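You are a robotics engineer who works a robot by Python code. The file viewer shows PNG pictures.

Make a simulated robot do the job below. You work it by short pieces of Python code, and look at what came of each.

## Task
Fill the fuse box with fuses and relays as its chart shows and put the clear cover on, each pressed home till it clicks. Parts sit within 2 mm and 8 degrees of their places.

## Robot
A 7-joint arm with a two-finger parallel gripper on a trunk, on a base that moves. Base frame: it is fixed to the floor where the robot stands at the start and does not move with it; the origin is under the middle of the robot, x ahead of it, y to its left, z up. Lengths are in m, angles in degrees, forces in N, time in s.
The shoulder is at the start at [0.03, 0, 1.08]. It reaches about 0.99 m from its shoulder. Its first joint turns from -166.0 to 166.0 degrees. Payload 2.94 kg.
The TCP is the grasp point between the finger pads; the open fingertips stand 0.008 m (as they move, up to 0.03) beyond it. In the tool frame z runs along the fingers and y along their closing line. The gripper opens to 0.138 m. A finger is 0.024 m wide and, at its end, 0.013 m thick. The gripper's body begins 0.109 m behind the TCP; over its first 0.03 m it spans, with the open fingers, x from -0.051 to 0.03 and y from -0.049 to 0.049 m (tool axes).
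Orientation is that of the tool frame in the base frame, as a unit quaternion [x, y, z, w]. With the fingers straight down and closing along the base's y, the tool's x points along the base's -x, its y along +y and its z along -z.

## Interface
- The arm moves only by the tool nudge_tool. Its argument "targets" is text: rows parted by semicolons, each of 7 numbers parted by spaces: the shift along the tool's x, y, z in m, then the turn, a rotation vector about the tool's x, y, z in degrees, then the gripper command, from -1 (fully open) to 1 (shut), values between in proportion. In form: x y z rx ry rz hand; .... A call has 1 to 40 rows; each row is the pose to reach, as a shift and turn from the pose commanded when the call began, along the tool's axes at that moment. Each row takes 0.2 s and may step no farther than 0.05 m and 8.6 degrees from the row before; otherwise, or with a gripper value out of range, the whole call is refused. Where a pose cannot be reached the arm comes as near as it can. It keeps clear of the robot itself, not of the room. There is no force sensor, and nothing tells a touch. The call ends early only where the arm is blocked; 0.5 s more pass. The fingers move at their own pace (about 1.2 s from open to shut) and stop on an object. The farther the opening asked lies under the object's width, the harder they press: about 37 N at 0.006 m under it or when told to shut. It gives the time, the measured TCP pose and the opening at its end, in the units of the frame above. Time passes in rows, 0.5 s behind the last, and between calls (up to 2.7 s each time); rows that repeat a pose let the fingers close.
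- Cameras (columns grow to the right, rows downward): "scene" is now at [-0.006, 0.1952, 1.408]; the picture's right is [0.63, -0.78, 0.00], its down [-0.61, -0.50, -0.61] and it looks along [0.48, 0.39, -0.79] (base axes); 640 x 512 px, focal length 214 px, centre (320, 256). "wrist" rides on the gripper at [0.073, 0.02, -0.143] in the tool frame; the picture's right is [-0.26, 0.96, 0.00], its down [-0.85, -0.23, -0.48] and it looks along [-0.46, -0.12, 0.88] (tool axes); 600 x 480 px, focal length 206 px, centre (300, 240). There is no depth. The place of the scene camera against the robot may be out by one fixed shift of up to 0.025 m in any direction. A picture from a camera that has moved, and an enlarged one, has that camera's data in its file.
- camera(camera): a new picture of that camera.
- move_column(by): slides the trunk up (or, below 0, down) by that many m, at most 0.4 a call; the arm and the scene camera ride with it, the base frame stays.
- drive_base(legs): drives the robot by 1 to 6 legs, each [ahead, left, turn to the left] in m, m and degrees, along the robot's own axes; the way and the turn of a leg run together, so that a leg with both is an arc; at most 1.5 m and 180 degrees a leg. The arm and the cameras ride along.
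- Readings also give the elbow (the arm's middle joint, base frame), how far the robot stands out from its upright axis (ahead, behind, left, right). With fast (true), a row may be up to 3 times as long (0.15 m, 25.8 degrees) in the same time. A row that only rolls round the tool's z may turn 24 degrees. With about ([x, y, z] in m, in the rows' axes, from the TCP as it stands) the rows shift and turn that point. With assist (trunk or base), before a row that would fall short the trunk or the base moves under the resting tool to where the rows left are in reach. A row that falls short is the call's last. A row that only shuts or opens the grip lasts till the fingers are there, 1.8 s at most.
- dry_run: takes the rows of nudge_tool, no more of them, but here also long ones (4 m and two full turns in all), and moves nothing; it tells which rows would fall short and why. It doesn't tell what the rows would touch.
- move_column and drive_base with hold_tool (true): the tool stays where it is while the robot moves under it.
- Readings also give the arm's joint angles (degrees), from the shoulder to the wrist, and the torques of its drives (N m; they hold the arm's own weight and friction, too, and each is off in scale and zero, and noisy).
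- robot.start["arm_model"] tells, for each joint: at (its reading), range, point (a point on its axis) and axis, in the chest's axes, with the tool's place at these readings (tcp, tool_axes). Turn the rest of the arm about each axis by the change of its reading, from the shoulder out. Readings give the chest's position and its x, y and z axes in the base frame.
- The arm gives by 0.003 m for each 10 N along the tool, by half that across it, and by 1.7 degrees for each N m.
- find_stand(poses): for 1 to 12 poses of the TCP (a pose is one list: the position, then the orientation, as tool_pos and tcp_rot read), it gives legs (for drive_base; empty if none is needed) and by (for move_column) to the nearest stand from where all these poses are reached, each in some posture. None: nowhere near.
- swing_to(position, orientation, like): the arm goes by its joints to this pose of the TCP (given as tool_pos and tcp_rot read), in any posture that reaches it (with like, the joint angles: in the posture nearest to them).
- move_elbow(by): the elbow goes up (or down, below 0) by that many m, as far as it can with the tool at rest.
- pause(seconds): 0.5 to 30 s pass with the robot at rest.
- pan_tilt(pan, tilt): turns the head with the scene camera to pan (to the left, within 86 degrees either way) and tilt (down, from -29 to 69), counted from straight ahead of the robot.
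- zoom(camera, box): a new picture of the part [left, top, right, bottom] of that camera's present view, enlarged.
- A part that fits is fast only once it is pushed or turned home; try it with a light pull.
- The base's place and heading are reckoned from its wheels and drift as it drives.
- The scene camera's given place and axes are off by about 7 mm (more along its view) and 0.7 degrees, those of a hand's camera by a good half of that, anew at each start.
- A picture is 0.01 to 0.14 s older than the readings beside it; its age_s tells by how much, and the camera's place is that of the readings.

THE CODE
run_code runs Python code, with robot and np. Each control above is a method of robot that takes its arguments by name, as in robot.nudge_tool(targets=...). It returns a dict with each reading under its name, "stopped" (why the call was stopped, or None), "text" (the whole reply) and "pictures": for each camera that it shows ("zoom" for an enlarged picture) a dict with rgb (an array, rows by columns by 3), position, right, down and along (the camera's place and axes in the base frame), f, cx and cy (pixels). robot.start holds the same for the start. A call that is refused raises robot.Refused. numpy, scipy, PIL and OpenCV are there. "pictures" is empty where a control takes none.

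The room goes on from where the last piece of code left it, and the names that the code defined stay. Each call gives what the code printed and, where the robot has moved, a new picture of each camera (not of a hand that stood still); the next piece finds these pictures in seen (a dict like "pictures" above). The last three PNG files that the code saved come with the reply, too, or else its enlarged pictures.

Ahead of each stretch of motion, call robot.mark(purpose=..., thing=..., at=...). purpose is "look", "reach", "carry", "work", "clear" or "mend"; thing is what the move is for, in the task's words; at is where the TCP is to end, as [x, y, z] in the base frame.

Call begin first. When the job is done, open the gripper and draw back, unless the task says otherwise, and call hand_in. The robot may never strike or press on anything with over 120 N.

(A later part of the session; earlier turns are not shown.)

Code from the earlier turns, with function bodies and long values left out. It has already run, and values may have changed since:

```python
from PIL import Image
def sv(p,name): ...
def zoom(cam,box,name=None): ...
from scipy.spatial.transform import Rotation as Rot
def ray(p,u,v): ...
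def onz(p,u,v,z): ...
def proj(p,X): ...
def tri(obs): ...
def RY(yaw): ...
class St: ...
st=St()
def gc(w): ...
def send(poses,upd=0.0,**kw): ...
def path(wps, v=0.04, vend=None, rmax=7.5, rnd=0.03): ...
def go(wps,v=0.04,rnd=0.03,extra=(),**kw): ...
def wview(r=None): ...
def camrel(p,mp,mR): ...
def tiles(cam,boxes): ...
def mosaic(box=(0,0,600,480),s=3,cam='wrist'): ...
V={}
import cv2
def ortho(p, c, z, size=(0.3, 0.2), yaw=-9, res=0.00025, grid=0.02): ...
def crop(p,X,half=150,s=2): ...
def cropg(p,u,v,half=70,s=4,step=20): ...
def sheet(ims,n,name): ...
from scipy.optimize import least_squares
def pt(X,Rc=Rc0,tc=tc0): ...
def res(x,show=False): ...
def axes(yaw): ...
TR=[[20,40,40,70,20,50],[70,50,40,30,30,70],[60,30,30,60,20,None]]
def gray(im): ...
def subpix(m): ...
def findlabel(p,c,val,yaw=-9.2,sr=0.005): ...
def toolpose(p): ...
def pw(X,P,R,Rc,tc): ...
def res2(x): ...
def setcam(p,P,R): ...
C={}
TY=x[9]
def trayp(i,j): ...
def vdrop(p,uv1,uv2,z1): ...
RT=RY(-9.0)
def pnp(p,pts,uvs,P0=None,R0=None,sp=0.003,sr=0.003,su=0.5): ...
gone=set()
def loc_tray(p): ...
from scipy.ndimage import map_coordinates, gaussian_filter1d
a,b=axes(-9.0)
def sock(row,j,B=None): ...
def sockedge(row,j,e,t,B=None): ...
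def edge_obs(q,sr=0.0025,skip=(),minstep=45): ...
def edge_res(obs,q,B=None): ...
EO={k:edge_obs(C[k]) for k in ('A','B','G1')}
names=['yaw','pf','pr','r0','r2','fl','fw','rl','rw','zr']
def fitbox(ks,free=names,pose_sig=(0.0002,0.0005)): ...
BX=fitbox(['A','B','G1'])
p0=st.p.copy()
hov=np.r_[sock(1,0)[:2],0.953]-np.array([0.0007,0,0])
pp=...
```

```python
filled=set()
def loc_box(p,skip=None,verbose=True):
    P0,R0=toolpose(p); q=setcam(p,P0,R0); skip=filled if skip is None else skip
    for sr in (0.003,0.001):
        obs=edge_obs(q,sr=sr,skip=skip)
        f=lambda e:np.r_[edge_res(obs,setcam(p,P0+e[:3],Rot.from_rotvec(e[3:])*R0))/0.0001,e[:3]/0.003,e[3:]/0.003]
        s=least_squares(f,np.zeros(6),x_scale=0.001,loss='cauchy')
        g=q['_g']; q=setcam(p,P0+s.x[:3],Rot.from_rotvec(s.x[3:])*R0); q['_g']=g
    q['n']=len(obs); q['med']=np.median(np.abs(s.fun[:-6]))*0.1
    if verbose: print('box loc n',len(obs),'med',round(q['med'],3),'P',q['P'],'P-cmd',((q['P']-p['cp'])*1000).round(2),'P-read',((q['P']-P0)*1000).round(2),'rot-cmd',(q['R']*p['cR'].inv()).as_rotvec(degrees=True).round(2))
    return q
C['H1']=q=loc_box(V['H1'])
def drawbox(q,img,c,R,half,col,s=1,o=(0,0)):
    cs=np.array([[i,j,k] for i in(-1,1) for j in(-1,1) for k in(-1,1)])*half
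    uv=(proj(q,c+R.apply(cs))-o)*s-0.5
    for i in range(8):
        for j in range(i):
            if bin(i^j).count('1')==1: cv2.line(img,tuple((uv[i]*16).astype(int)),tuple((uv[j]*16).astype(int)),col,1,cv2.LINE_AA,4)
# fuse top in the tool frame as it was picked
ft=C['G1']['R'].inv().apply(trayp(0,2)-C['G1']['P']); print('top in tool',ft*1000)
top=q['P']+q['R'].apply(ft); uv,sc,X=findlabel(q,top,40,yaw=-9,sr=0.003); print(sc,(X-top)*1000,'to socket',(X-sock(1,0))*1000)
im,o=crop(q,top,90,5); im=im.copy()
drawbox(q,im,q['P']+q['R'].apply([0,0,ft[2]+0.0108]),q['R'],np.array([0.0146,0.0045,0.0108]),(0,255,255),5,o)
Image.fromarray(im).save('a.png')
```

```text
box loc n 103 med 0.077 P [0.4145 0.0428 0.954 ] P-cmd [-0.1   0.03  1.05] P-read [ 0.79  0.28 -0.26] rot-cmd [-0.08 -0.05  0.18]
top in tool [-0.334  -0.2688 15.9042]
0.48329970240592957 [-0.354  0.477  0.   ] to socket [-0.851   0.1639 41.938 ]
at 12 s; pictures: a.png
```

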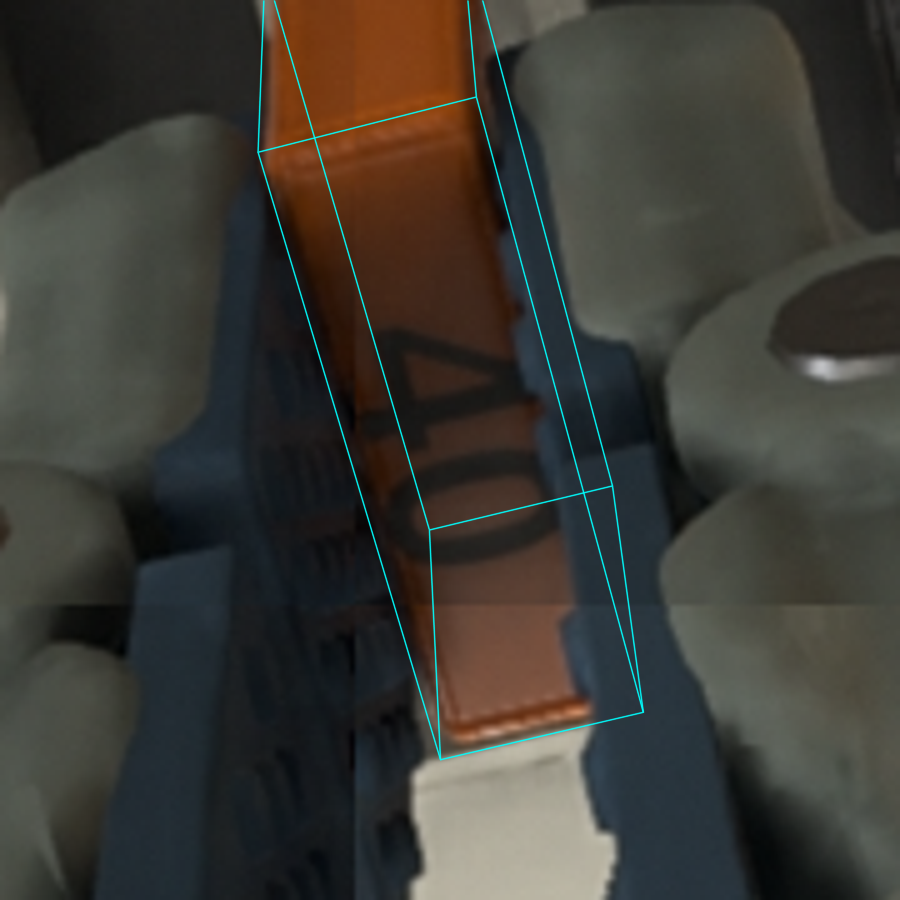

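```python
robot.mark(purpose="work", thing="40 A fuse into ABS slot", at=np.r_[sock(1,0)[:2],0.928].tolist())
c=st.p+[0.0006,0,0]
def at(c,z): return np.array([c[0],c[1],z])
r=send([(at(c,z),RT,0.0) for z in (0.946,0.939,0.933,0.928,0.926)])
V['I1']=mosaic((0,40,450,360),s=4); C['I1']=q=loc_box(V['I1']); print(r['joint torques'],st.log[-2]['tq'])
zb=zoom('wrist',[250,160,350,240],'b.png')
sb=zoom('scene',[400,190,506,275],'c.png')
```

```text
t 12.9 pos [0.4148 0.0431 0.9327] err mm [-0.4105  0.3581  6.7   ] rot err [-0.03 -0.34  0.05] w 0.0091 stop None
box loc n 99 med 0.076 P [0.4155 0.0429 0.9319] P-cmd [0.33 0.19 5.9 ] P-read [ 0.65  0.   -0.38] rot-cmd [-0.02 -0.32  0.08]
[-0.42, -8.0, -0.47, -3.34, -0.22, -0.01, -0.01] [-0.37, -11.72, 0.18, -6.56, 0.07, -0.13, -0.02]
at 13 s; pictures: scene, wrist, b.png, c.png
```

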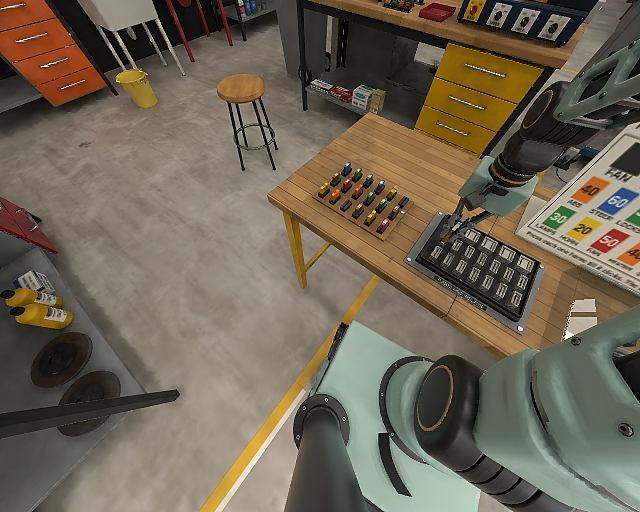

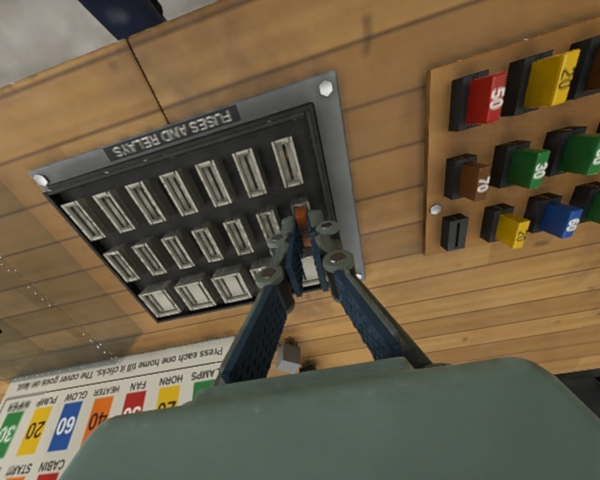

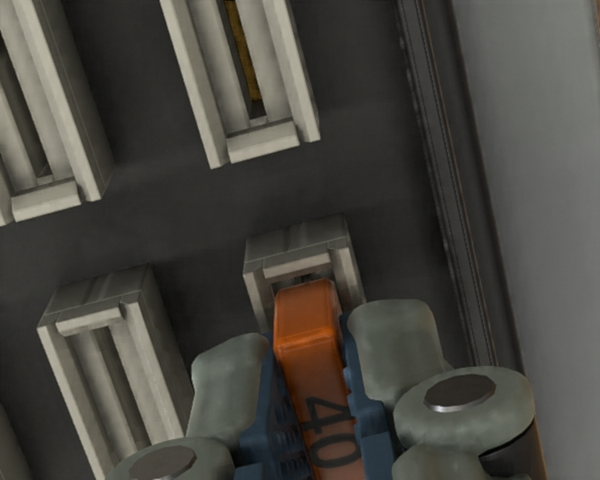

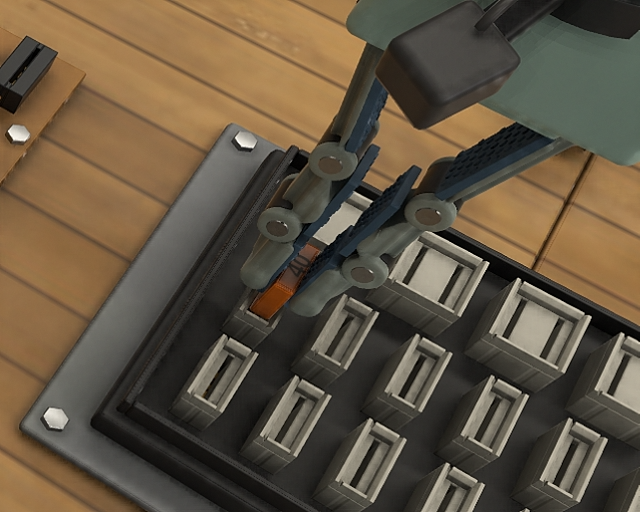

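```python
r=send([(at(c,z),RT,0.0) for z in (0.922,0.919)])
V['I2']=mosaic((0,40,450,360),s=4); C['I2']=q=loc_box(V['I2']); print(r['joint torques'])
zb=zoom('wrist',[250,160,350,240],'b.png')
sb=zoom('scene',[400,190,506,275],'c.png')
```

```text
t 13.5 pos [0.4145 0.043  0.9308] err mm [-0.7105  0.2581 11.8   ] rot err [ 0.1  -0.24  0.17] w 0.0091 stop None
box loc n 101 med 0.086 P [0.4151 0.0429 0.9299] P-cmd [-0.14  0.21 10.88] P-read [ 0.91 -0.57 -0.39] rot-cmd [ 0.06 -0.27  0.12]
[0.59, -1.94, -1.04, -1.7, -0.29, -1.2, -0.08]
at 14 s; pictures: scene, wrist, b.png, c.png
```

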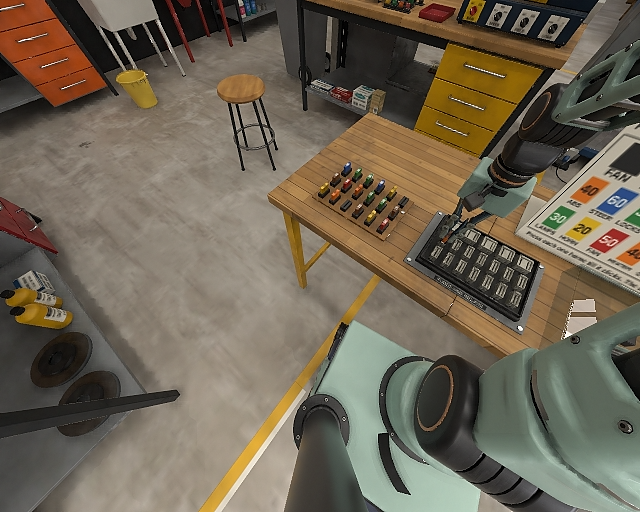

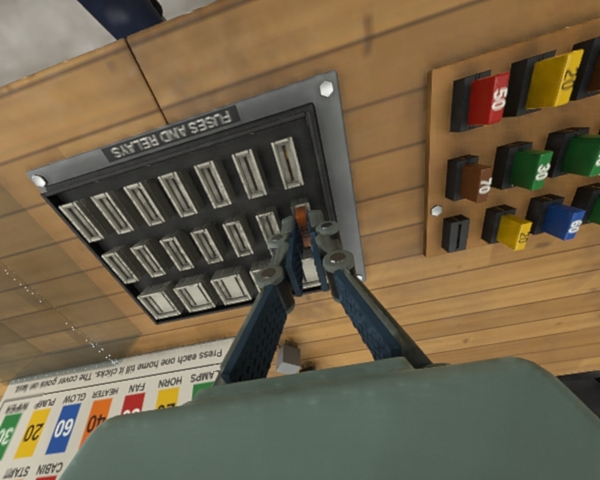

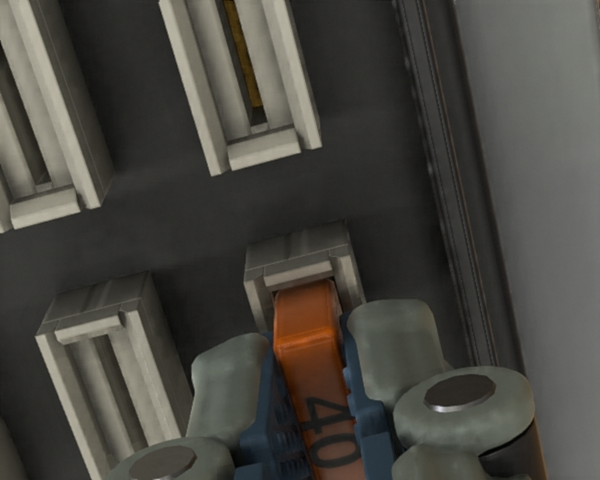

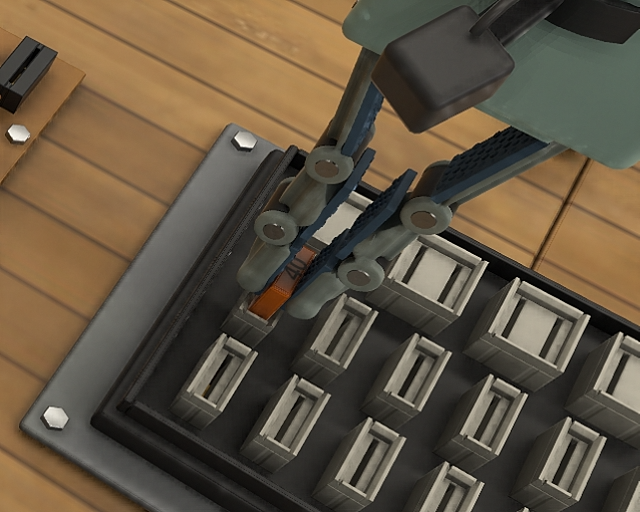

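```python
q=C['I2']; ims=[]
for z in (0.8925,0.891,0.8895):
    for (row,j) in [(0,0),(0,1),(0,2),(0,3),(2,2)]:
        o=ortho(q,sock(row,j),z,(0.036 if row==2 else 0.02,0.04),yaw=-9,res=0.00008).copy()
        cv2.line(o,(o.shape[1]//2,0),(o.shape[1]//2,o.shape[0]),(255,0,0),1); cv2.line(o,(0,o.shape[0]//2),(o.shape[1],o.shape[0]//2),(255,0,0),1)
        ims.append(o)
Image.fromarray(np.vstack([np.hstack(ims[i*5:i*5+5]) for i in range(3)])).save('a.png')
```

```text
at 14 s; pictures: a.png
```

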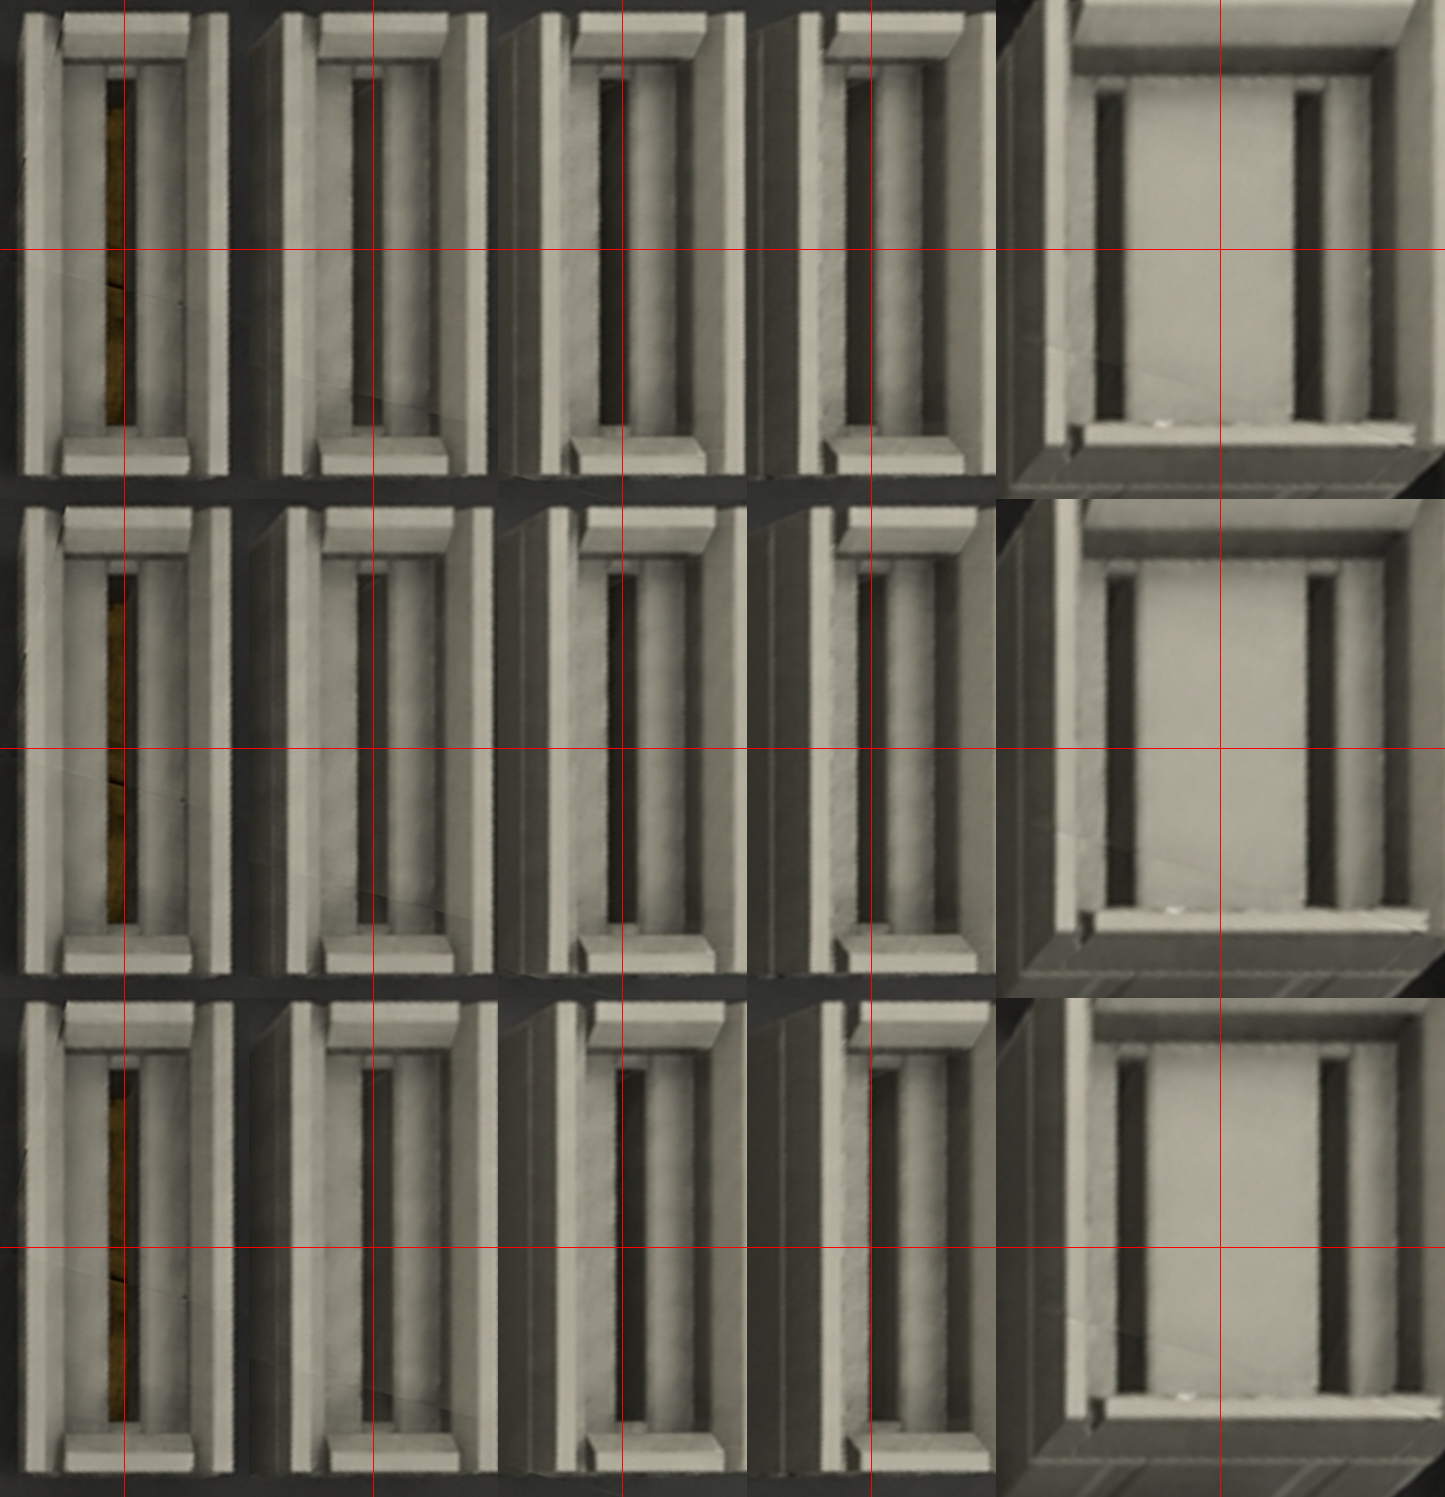

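```python
r=send([(at(c,z),RT,0.0) for z in (0.915,)])
V['I3']=mosaic((0,40,450,360),s=4); C['I3']=q=loc_box(V['I3']); print(r['joint torques'])
zb=zoom('wrist',[250,160,350,240],'b.png')
```

```text
t 13.9 pos [0.4145 0.0431 0.9307] err mm [-0.7105  0.3581 15.7   ] rot err [ 0.09 -0.35  0.05] w 0.0091 stop None
box loc n 101 med 0.084 P [0.415  0.043  0.9298] P-cmd [-0.17  0.21 14.75] P-read [ 0.34 -0.63 -0.12] rot-cmd [ 0.06 -0.34  0.1 ]
[-0.47, 1.25, -0.81, 0.8, 0.0, -1.63, -0.02]
at 14 s; pictures: scene, wrist, b.png
```

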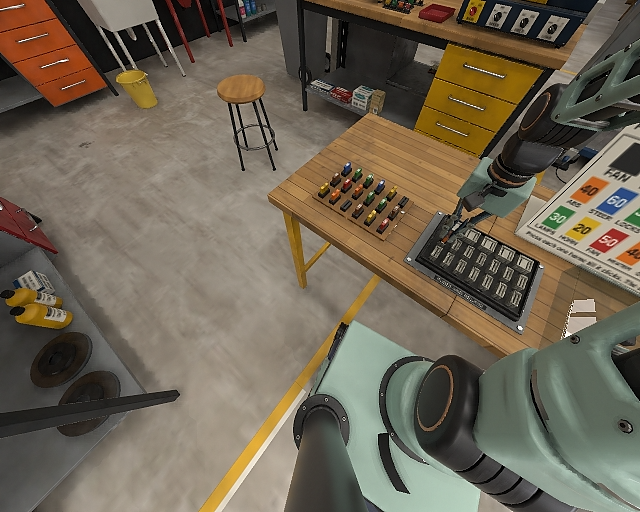

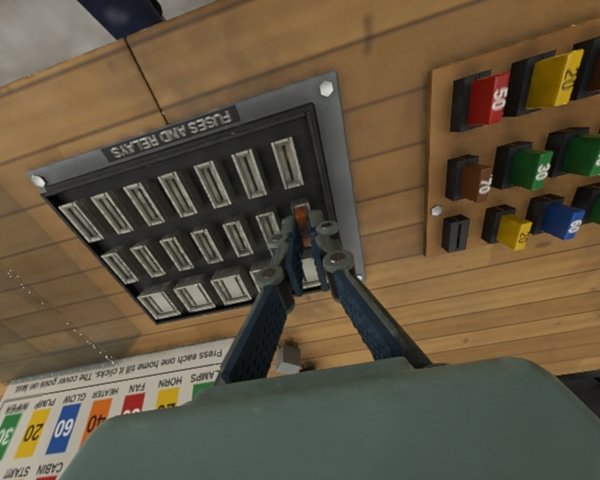

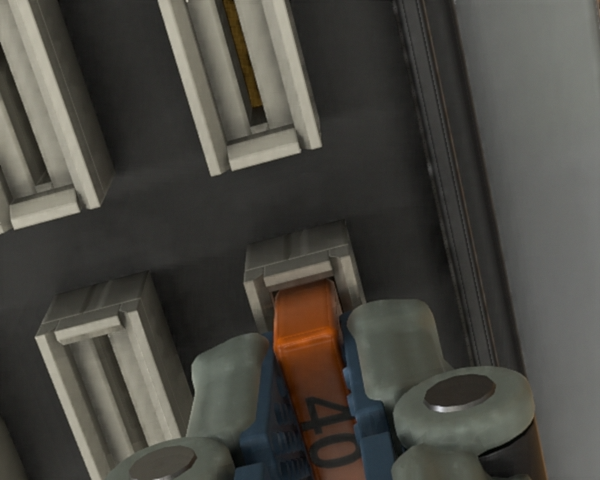

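```python
r=send([(at(c,z),RT,0.0) for z in (0.926,0.9318)])
V['I4']=mosaic((0,40,450,360),s=4); C['I4']=q=loc_box(V['I4']); print(r['joint torques'])
zb=zoom('wrist',[250,160,350,240],'b.png')
```

```text
t 14.6 pos [0.4147 0.0431 0.931 ] err mm [-0.5105  0.3581 -0.8   ] rot err [-0.11  0.01 -0.06] w 0.0088 stop None
box loc n 100 med 0.088 P [0.4153 0.043  0.9301] P-cmd [ 0.06  0.29 -1.73] P-read [ 0.59 -0.72 -0.32] rot-cmd [-0.06 -0.05  0.09]
[0.05, -14.01, 0.29, -7.15, 0.11, 0.45, -0.08]
at 15 s; pictures: scene, wrist, b.png
```

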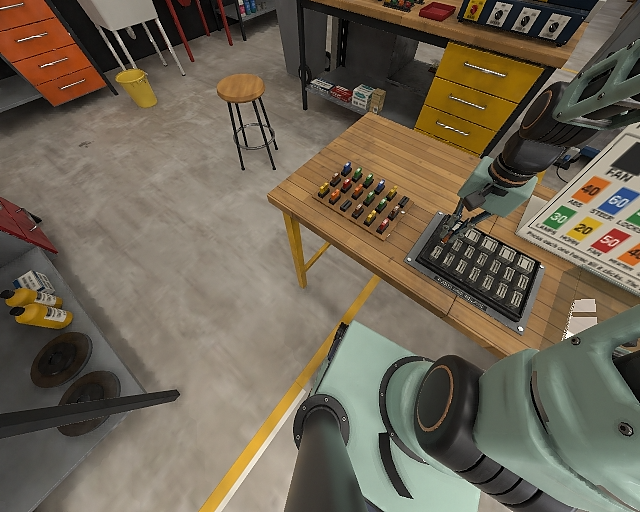

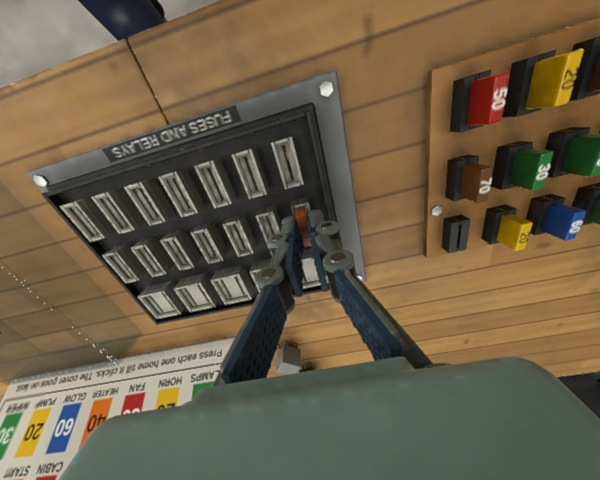

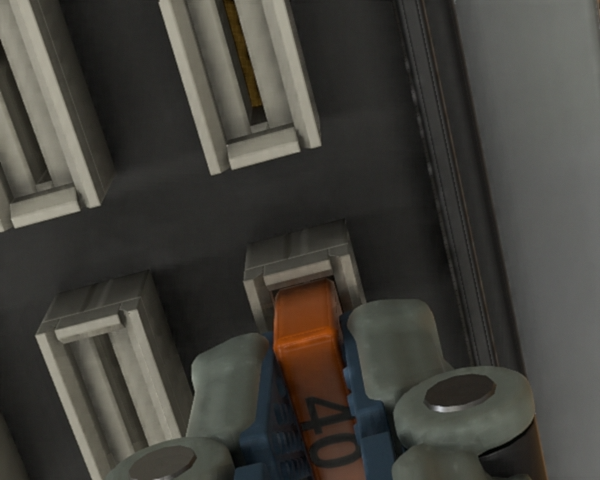

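```python
filled.add((1,0))
robot.mark(purpose="look", thing="chart and relays", at=st.p.tolist())
r=robot.pan_tilt(pan=-5,tilt=48); st.last=r
S3=robot.camera(camera='scene')['pictures']['scene']
z=zoom('scene',[340,100,600,308],'a.png')
```

```text
at 16 s; pictures: scene, wrist, a.png
```

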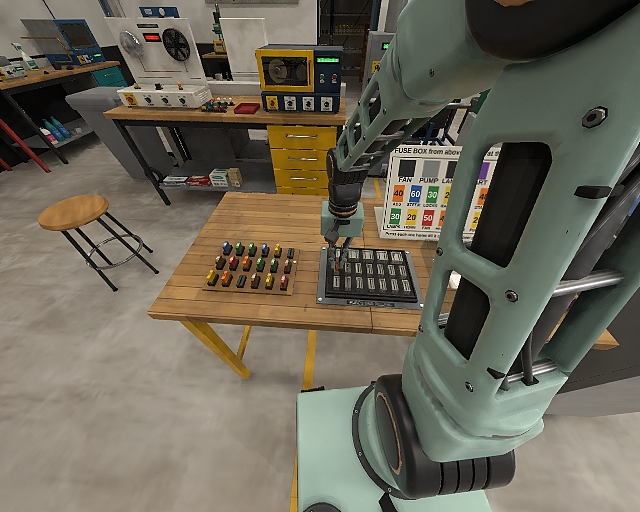

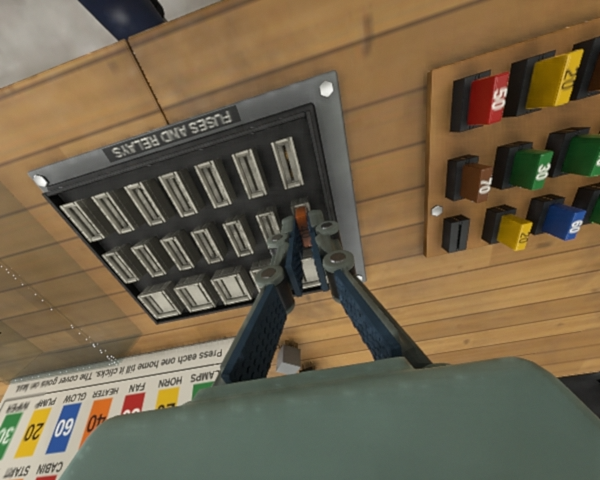

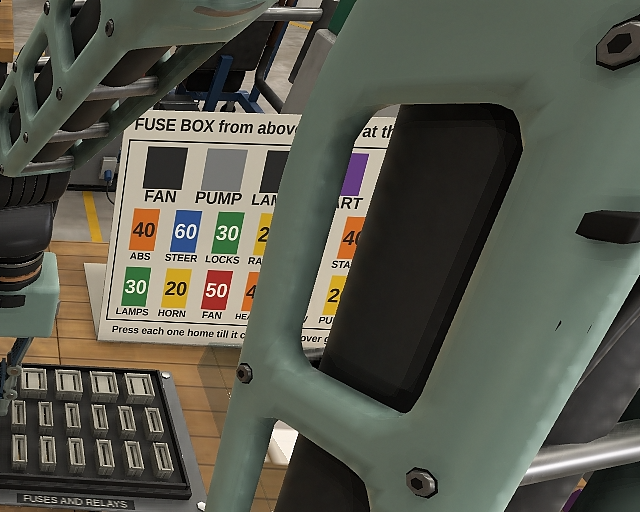

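```python
z=zoom('scene',[530,270,636,355],'a.png')
print(onz(S3,575,302,0.89),onz(S3,618,346,0.86))
```

```text
[ 0.2621 -0.6011  0.89  ] [ 0.15   -0.6407  0.86  ]
at 16 s; pictures: a.png
```

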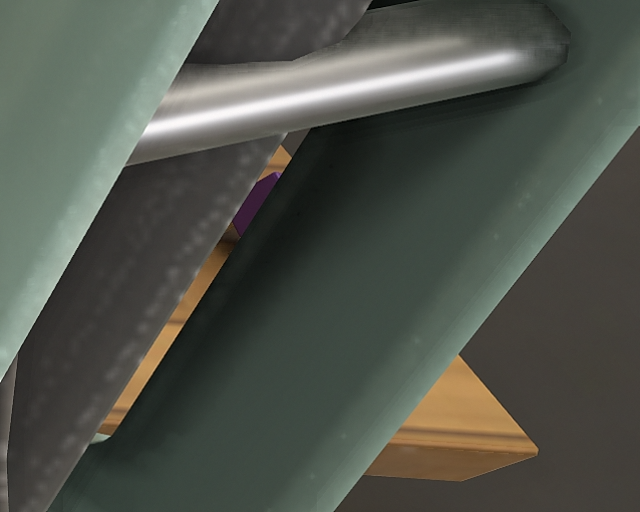

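```python
st.R=Rot.from_rotvec([-0.1,0,0.16],degrees=True)*st.R; st.p=st.p+np.array([-0.0001,0.00003,0.001])
WO=0.021; ZGR=0.9175; ZC=0.975
def reach_fuse(i,j,prev):
    tgt=at(trayp(i,j),ZGR); p0=st.p.copy()
    robot.mark(purpose="clear", thing=prev, at=at(p0,0.95).tolist())
    send([(p0,st.R,WO)])
    robot.mark(purpose="reach", thing="%d A fuse"%TR[i][j], at=tgt.tolist())
    r=go([(at(p0,0.95),RT,WO,0.02),(at(p0,ZC),RT,WO,0.04),(at(tgt,ZC-0.005),RT,WO,0.047),(at(tgt,0.94),RT,WO,0.025),(tgt,RT,WO,0.014)],rnd=0.022)
    assert r['stopped'] is None
    p=mosaic((0,40,600,400),s=4); q=loc_tray(p); V['g%d%d'%(i,j)]=p; C['g%d%d'%(i,j)]=q
    uv,sc,X=findlabel(q,trayp(i,j),TR[i][j],yaw=TY,sr=0.003)
    ft=q['R'].inv().apply(X-q['P']); print('label score',round(sc,2),'fuse top in tool mm',(ft*1000).round(2))
    st.ft=ft
    return q,ft,sc
q,ft,sc=reach_fuse(2,3,"40 A fuse")
zb=zoom('wrist',[250,180,350,260],'b.png')
```

```text
t 16.6 pos [0.4153 0.0423 0.9329] err mm [ 0.1895 -0.4719  0.1   ] rot err [-0.02 -0.11 -0.22] w 0.0208 stop None
t 19.2 pos [0.5155 0.2634 0.9186] err mm [0.4517 0.0087 1.1   ] rot err [ 0.   0.  -0.4] w 0.0208 stop None
tray loc n 12 rms 12.18 P [0.5378 0.2538 0.9311] P-cmd [22.77 -9.56 13.56] P-read [ 22.96 -10.29  12.77] rot-cmd [-0.14  0.06 -0.46]
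label score 0.08 fuse top in tool mm [24.7   4.69 29.48]
at 19 s; pictures: scene, wrist, b.png
```

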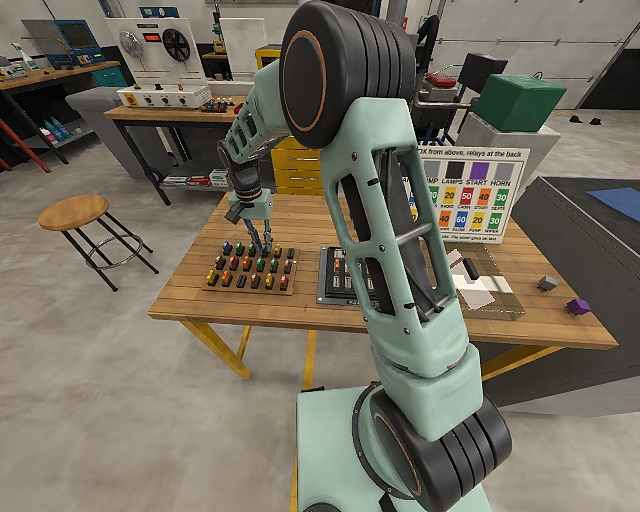

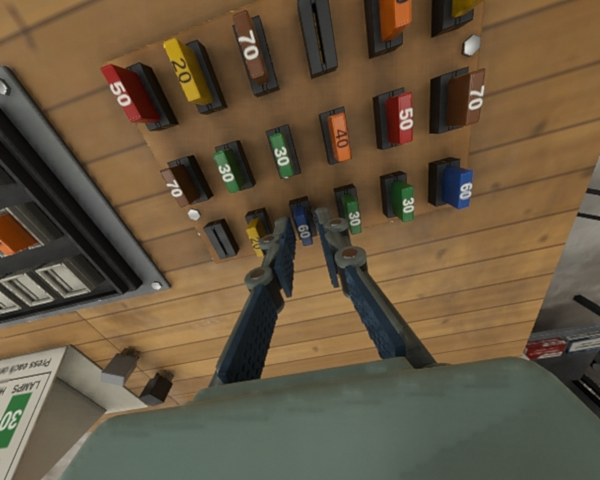

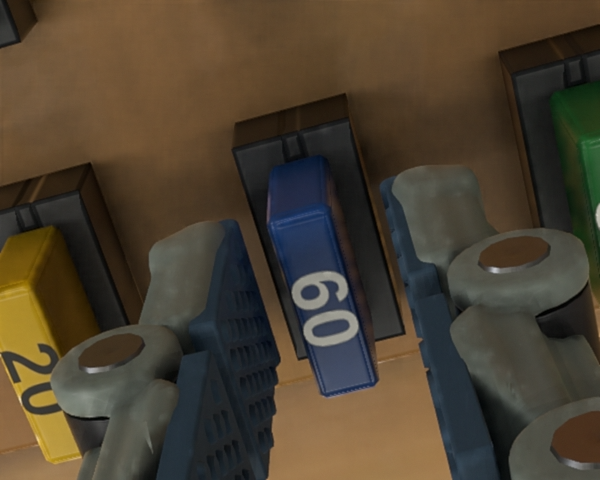

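```python
def pnp(p,pts,uvs,P0=None,R0=None,sp=0.003,sr=0.003,su=0.5):
    if P0 is None: P0,R0=toolpose(p)
    pts=np.array(pts);uvs=np.array(uvs)
    f=lambda e:np.r_[((proj(setcam(p,P0+e[:3],Rot.from_rotvec(e[3:])*R0),pts)-uvs)/su).ravel(),e[:3]/sp,e[3:]/sr]
    s=least_squares(f,np.zeros(6),x_scale=0.001,loss='soft_l1')
    return setcam(p,P0+s.x[:3],Rot.from_rotvec(s.x[3:])*R0),float(np.sqrt(np.mean(s.fun[:-6]**2))*su)
q=C['g23']=loc_tray(V['g23'])
uv,sc,X=findlabel(q,trayp(2,3),60,yaw=TY,sr=0.003); st.ft=q['R'].inv().apply(X-q['P']); print(sc,st.ft*1000)
S4_ch=zoom('scene',[405,140,545,252],'a.png')
S4_cov=zoom('scene',[420,232,540,328],'b.png')
S4_rel=zoom('scene',[510,250,616,335],'c.png')
```

```text
tray loc n 12 rms 0.25 P [0.5156 0.264  0.9176] P-cmd [0.56 0.65 0.14] P-read [ 0.75 -0.09 -0.65] rot-cmd [-0.11  0.09 -0.42]
0.9375675916671753 [ 0.4229 -0.7162 16.0627]
at 19 s; pictures: a.png, b.png, c.png
```

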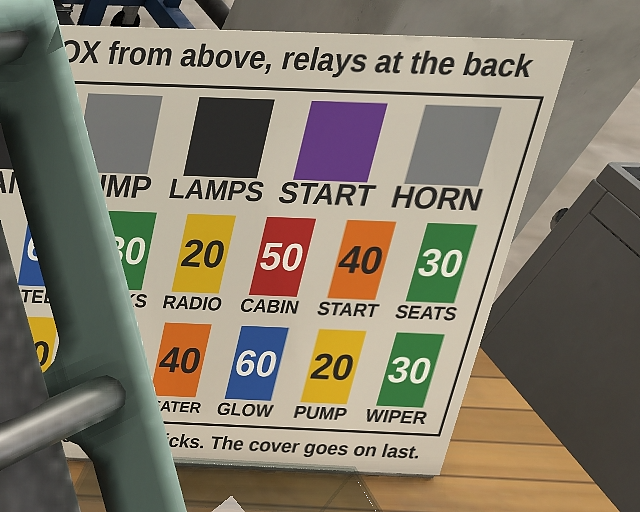

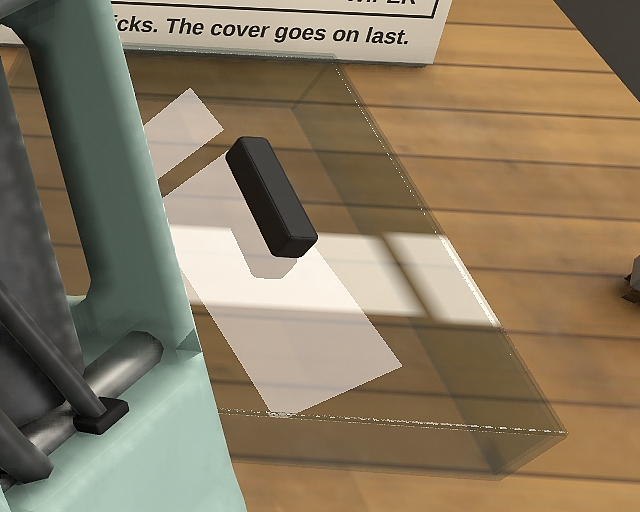

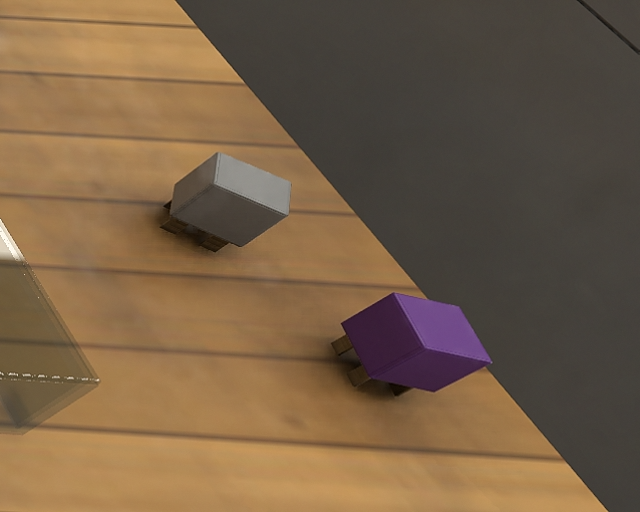

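```python
NAMES={1:['ABS','STEER','LOCKS','RADIO','CABIN','START','SEATS'],0:['LAMPS','HORN','FAN','HEATER','GLOW','PUMP','WIPER'],2:['FAN','PUMP','LAMPS','START','HORN']}
CH={1:[40,60,30,20,50,40,30],0:[30,20,50,40,60,20,30]}
def carry_fuse(i,j,row,k):
    assert TR[i][j]==CH[row][k] and (row,k) not in filled
    ft=st.ft; dz=ft[2]-0.0159
    hov=at(sock(row,k)-RT.apply([ft[0],0,0]),0.954+dz); p0=st.p.copy()
    robot.mark(purpose="carry", thing="%d A fuse"%TR[i][j], at=hov.tolist())
    st.g=0.0
    pp=path([(p0+[0,0,0.025],RT,0.0,0.02),(at(p0,0.983),RT,0.0,0.04),(at(hov,0.985),RT,0.0,0.045),(hov,RT,0.0,0.02)],rnd=0.025)
    r=send([(p0,RT,0.0)]+pp); gone.add((i,j))
    assert r['stopped'] is None and 0.007<r['gripper_width']<0.011
    p=mosaic((0,40,600,400),s=4); q=loc_box(p); V['h%d%d'%(row,k)]=p; C['h%d%d'%(row,k)]=q
    tip=q['P']+q['R'].apply([ft[0],0,0.04]); e=(sock(row,k)-tip); e[2]=0
    print('to correct mm',(e*1000).round(2)); st.tq0=r['joint torques']
    assert q['n']>15 and np.linalg.norm(e)<0.0025
    return e,q
def press_fuse(row,k,e,q):
    dz=st.ft[2]-0.0159; zo=q['P'][2]-st.p[2]; c=st.p+e
    robot.mark(purpose="work", thing="%d A fuse into %s slot"%(CH[row][k],NAMES[row][k]), at=at(c,0.930+dz).tolist())
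    r=send([(at(c,z+dz-zo),RT,0.0) for z in (0.947,0.939,0.932,0.924,0.918,0.917,0.926,0.9328)])
    p=mosaic((0,40,600,400),s=4); q=loc_box(p,skip=filled|{(row,k)}); V['p%d%d'%(row,k)]=p; C['p%d%d'%(row,k)]=q
    over=(q['P'][2]-0.9301-dz)*1000
    print('above seat mm',round(over,2),'pull torque',round(r['joint torques'][1]-st.tq0[1],2))
    assert r['stopped'] is None and abs(over)<0.9
    filled.add((row,k))
e,q=carry_fuse(2,3,1,1)
za=zoom('wrist',[250,160,350,240],'a.png')
press_fuse(1,1,e,q)
zb=zoom('wrist',[250,160,350,240],'b.png')
```

```text
t 22.7 pos [0.4087 0.0087 0.9535] err mm [-2.0174 -2.3578 -0.6627] rot err [ 0.   0.  -0.4] w 0.009 stop None
box loc n 91 med 0.08 P [0.4092 0.0097 0.9534] P-cmd [-1.55 -1.32 -0.8 ] P-read [0.41 0.68 0.1 ] rot-cmd [-0.11 -0.03 -0.37]
to correct mm [1.53 1.39 0.  ]
t 24.6 pos [0.41   0.0123 0.9296] err mm [-2.2467 -0.1449 -4.1615] rot err [ 0.11 -0.12 -0.4 ] w 0.009 stop None
box loc n 91 med 0.079 P [0.4111 0.0112 0.9302] P-cmd [-1.18 -1.22 -3.54] P-read [ 1.27 -0.65 -0.1 ] rot-cmd [-0.01 -0.1  -0.21]
above seat mm -0.04 pull torque -3.48
at 25 s; pictures: scene, wrist, a.png, b.png
```

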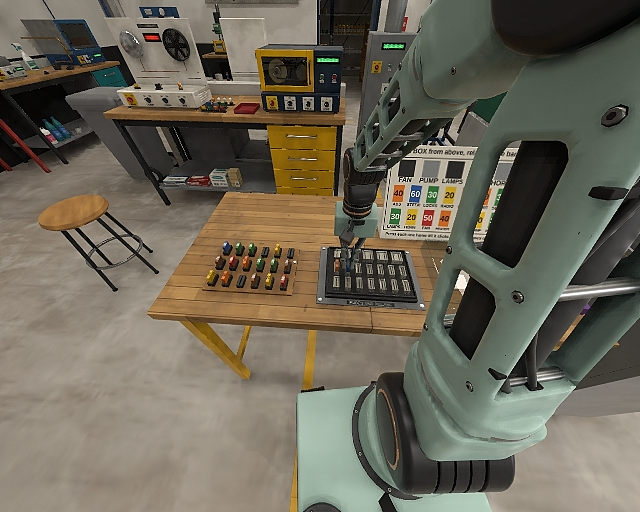

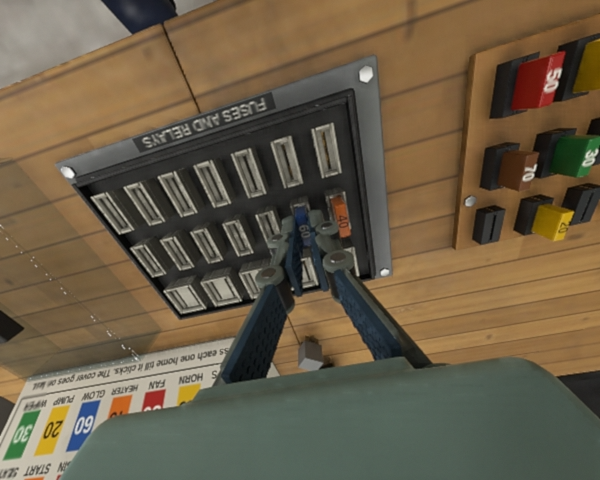

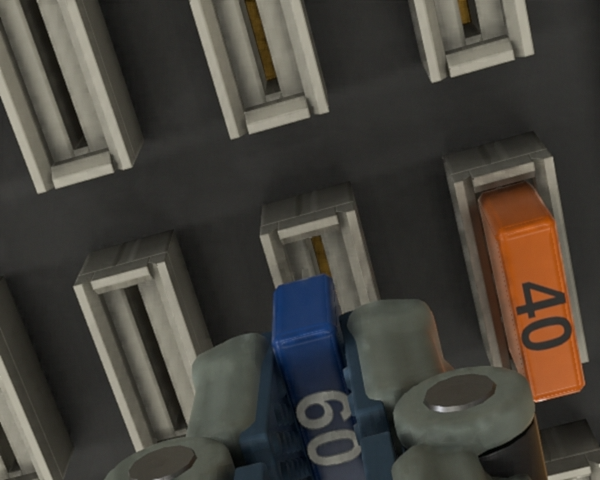

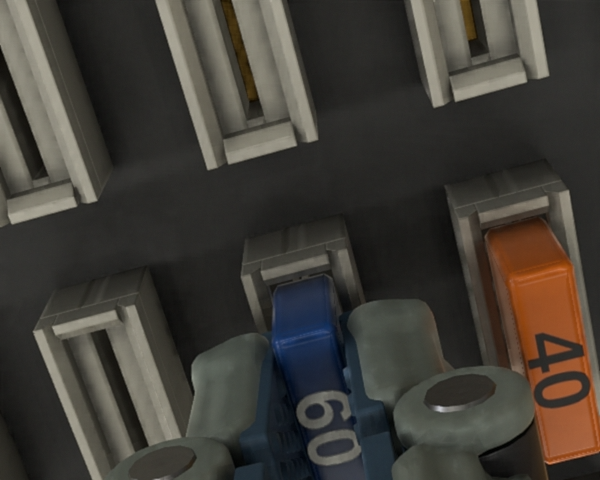

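```python
def do_fuse(i,j,row,k,prev):
    print('--- fuse',TR[i][j],'to',NAMES[row][k])
    q,ft,sc=reach_fuse(i,j,prev)
    assert sc>0.7 and abs(ft[0])<0.0025 and abs(ft[1])<0.002 and abs(ft[2]-0.016)<0.002
    e,q=carry_fuse(i,j,row,k)
    press_fuse(row,k,e,q)
do_fuse(2,2,1,2,"60 A fuse")
zb=zoom('wrist',[250,160,400,280],'b.png')
def heights(keys=None,which=None):
    for (row,k) in sorted(which or filled):
        if row==2: continue
        obs=[]
        for n,q in C.items():
            if n[0] not in 'hpgrv' or (keys and n not in keys): continue
            c=at(sock(row,k),0.9135); u,v=proj(q,c)
            if not(40<u<q['rgb'].shape[1]-40 and 40<v<q['rgb'].shape[0]-40) or n[1:]=='%d%d'%(row,k) and n[0] in 'hp': continue
            uv,sc,X=findlabel(q,c,CH[row][k],yaw=-9,sr=0.004)
            if sc>0.85: obs.append((q,*uv))
        if len(obs)>1:
            X,er=tri(obs); d=X-sock(row,k); print(NAMES[row][k],CH[row][k],'n',len(obs),'top over rim %.2f'%(d[2]*1000),'off',(d[:2]*1000).round(2),'max res %.2f'%(max(er)*1000))
heights()
```

```text
--- fuse 30 to LOCKS
t 25.3 pos [0.411  0.0135 0.9342] err mm [-1.2467  1.0551  0.4385] rot err [-0.12 -0.11 -0.18] w 0.0206 stop None
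t 28.1 pos [0.5218 0.3034 0.9191] err mm [ 0.1615 -1.55    1.6   ] rot err [-0.01 -0.11 -0.18] w 0.0206 stop None
tray loc n 13 rms 0.29 P [0.5221 0.3035 0.9185] P-cmd [ 0.46 -1.41  0.99] P-read [ 0.28 -0.26 -0.42] rot-cmd [-0.08 -0.01 -0.24]
label score 0.94 fuse top in tool mm [ 0.71  1.31 16.91]
t 31.7 pos [ 0.4035 -0.0202  0.9543] err mm [-2.4931  0.4056 -0.7116] rot err [-0.11  0.01 -0.18] w 0.0091 stop None
box loc n 82 med 0.093 P [ 0.405  -0.0204  0.9546] P-cmd [-1.03  0.21 -0.39] P-read [ 1.67 -0.19 -0.06] rot-cmd [-0.11 -0.04 -0.21]
to correct mm [ 1.   -0.13  0.  ]
t 33.6 pos [ 0.4049 -0.0219  0.9321] err mm [-2.0978 -1.1636 -2.1049] rot err [-0.24 -0.1  -0.18] w 0.0086 stop None
box loc n 85 med 0.088 P [ 0.4062 -0.0207  0.9305] P-cmd [-0.78  0.05 -3.73] P-read [ 0.84  0.8  -0.68] rot-cmd [-0.16 -0.17 -0.15]
above seat mm -0.63 pull torque -1.82
ABS 40 n 4 top over rim 17.21 off [0.26 0.22] max res 0.04
STEER 60 n 2 top over rim 18.95 off [0.09 0.16] max res 0.00
at 34 s; pictures: scene, wrist, b.png
```

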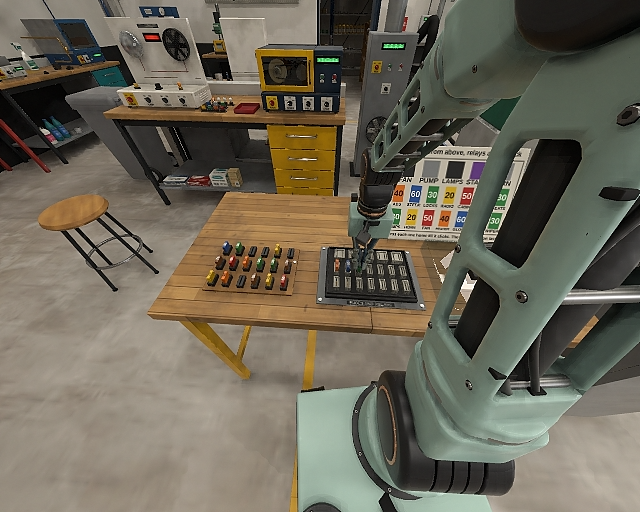

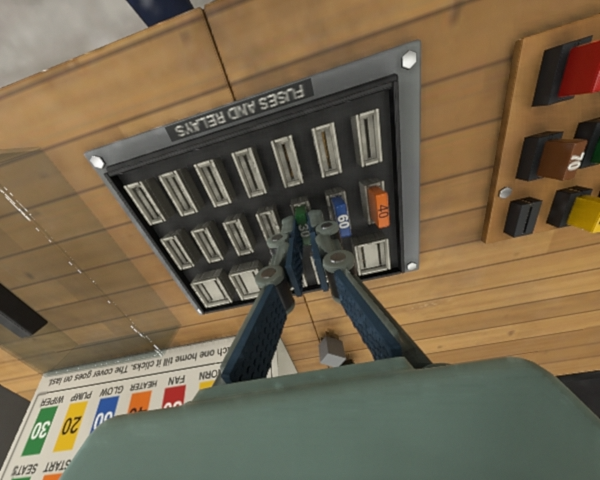

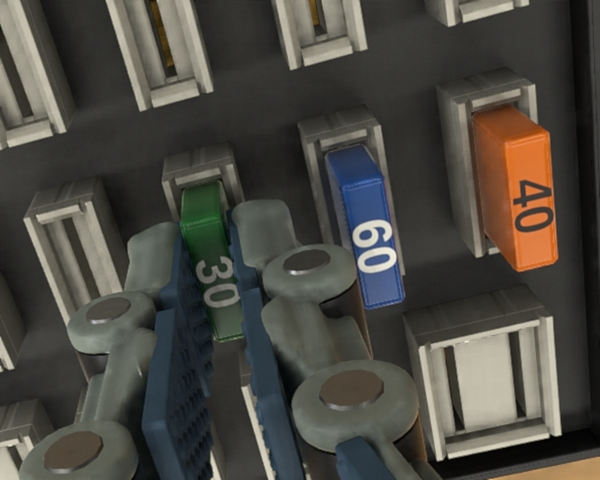

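```python
heights(keys=['h12','p12'])
def toolcam(p): return setcam(p,np.zeros(3),RY(0))
ims=[]
for n in ['G1','H1','I1','I2','I4','g23','h11','p11','g22','h12','p12']:
    q=toolcam(V[n]); o=ortho(q,(0,0),-0.016,(0.014,0.056),yaw=0,res=0.0001).copy()
    for y in range(0,560,50): cv2.line(o,(0,y+30),(10,y+30),(255,0,0),1)
    cv2.putText(o,n,(5,20),0,0.7,(255,255,0),2); ims.append(o)
Image.fromarray(np.hstack(ims)).save('a.png')
sb=zoom('scene',[310,235,416,320],'c.png')
```

```text
ABS 40 n 2 top over rim 17.55 off [0.07 0.14] max res 0.02
STEER 60 n 2 top over rim 18.95 off [0.09 0.16] max res 0.00
at 34 s; pictures: a.png, c.png
```

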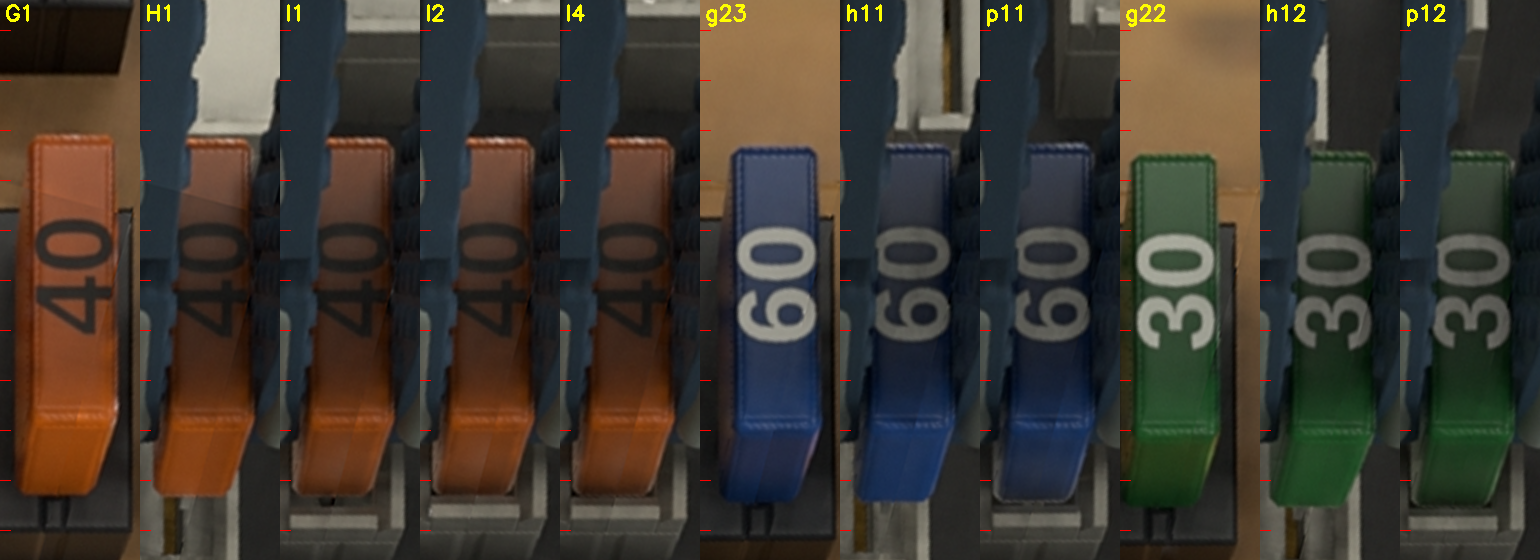

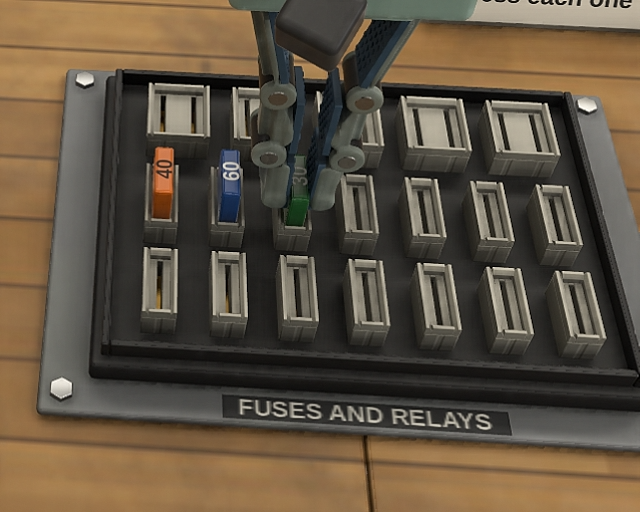

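```python
def setscene(p,e):
    q=dict(p); R=Rot.from_rotvec(e[3:]); q['position']=p['position']+e[:3]
    for k in('right','down','along'): q[k]=R.apply(p[k])
    return q
SE=np.zeros(6)
def loc_scene(p,e0,srs=(0.003,0.0012),skip=None):
    skip=filled if skip is None else skip
    q=setscene(p,e0)
    for sr in srs:
        obs=edge_obs(q,sr=sr,skip=skip)
        f=lambda e:np.r_[edge_res(obs,setscene(p,e))/0.0001,(e-e0)[:3]/0.01,(e-e0)[3:]/0.01]
        s=least_squares(f,e0,x_scale=0.001,loss='cauchy'); q=setscene(p,s.x)
    print('scene n',len(obs),'med',np.median(np.abs(s.fun[:-6]))*0.1,(s.x*1000).round(1))
    return q,s.x
# first guess from bolts and socket corners
bolts={}
for n,g in {'nl':(366,75),'fl':(385,271),'nr':(68,172)}.items(): bolts[n]=None
cs=[(1,0,0.9134,(164,168)),(0,0,0.8962,(160,282)),(0,6,0.8962,(577,304)),(2,0,0.8962,(179,110)),(2,4,0.8962,(520,124)),(0,3,0.8962,(367,292))]
f=lambda e:np.r_[np.concatenate([proj(setscene(sb,e),at(sock(r_,k_),z_))-uv for r_,k_,z_,uv in cs]),e[:3]/0.02,e[3:]/0.012]
SE=least_squares(f,np.zeros(6),x_scale=0.001).x; print(SE*1000,f(SE).round(1))
qs,SE=loc_scene(sb,SE)
for (row,k) in [(1,0),(1,1),(1,2)]:
    c=at(sock(row,k),0.9135); uv,sc,X=findlabel(qs,c,CH[row][k],yaw=-9,sr=0.004); uv2,sc2,X2=findlabel(C['p12'],c,CH[row][k],yaw=-9,sr=0.004)
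    Y,er=tri([(qs,*uv),(C['p12'],*uv2)]); print(row,k,round(sc,2),round(sc2,2),((X-c)*1000).round(2),((X2-c)*1000).round(2),((Y-sock(row,k))*1000).round(2),np.round(er,5))
```

```text
[  6.2426   1.5934 -16.2431   2.0957  17.71    -5.5808] [-0.4  2.7 -0.1 -1.6  0.3 -0.9 -0.5 -1.2  0.4  1.4  0.1 -0.3  0.3  0.1 -0.8  0.2  1.5 -0.5]
scene n 87 med 0.139165572960476 [  0.    3.8 -25.   -3.7   2.4  -3.8]
1 0 0.95 0.96 [0.33 0.21 0.  ] [0.21 0.18 0.  ] [ 0.23  0.2  17.34] [0. 0.]
1 1 0.95 0.96 [ 1.38 -0.14  0.  ] [0.91 0.22 0.  ] [ 0.26  0.18 18.63] [0. 0.]
1 2 0.53 0.85 [ 0.58 -0.51  0.  ] [ 0.29 -0.36  0.  ] [-0.11 -0.23 18.13] [0. 0.]
at 34 s; pictures: none, as the robot has not moved
```

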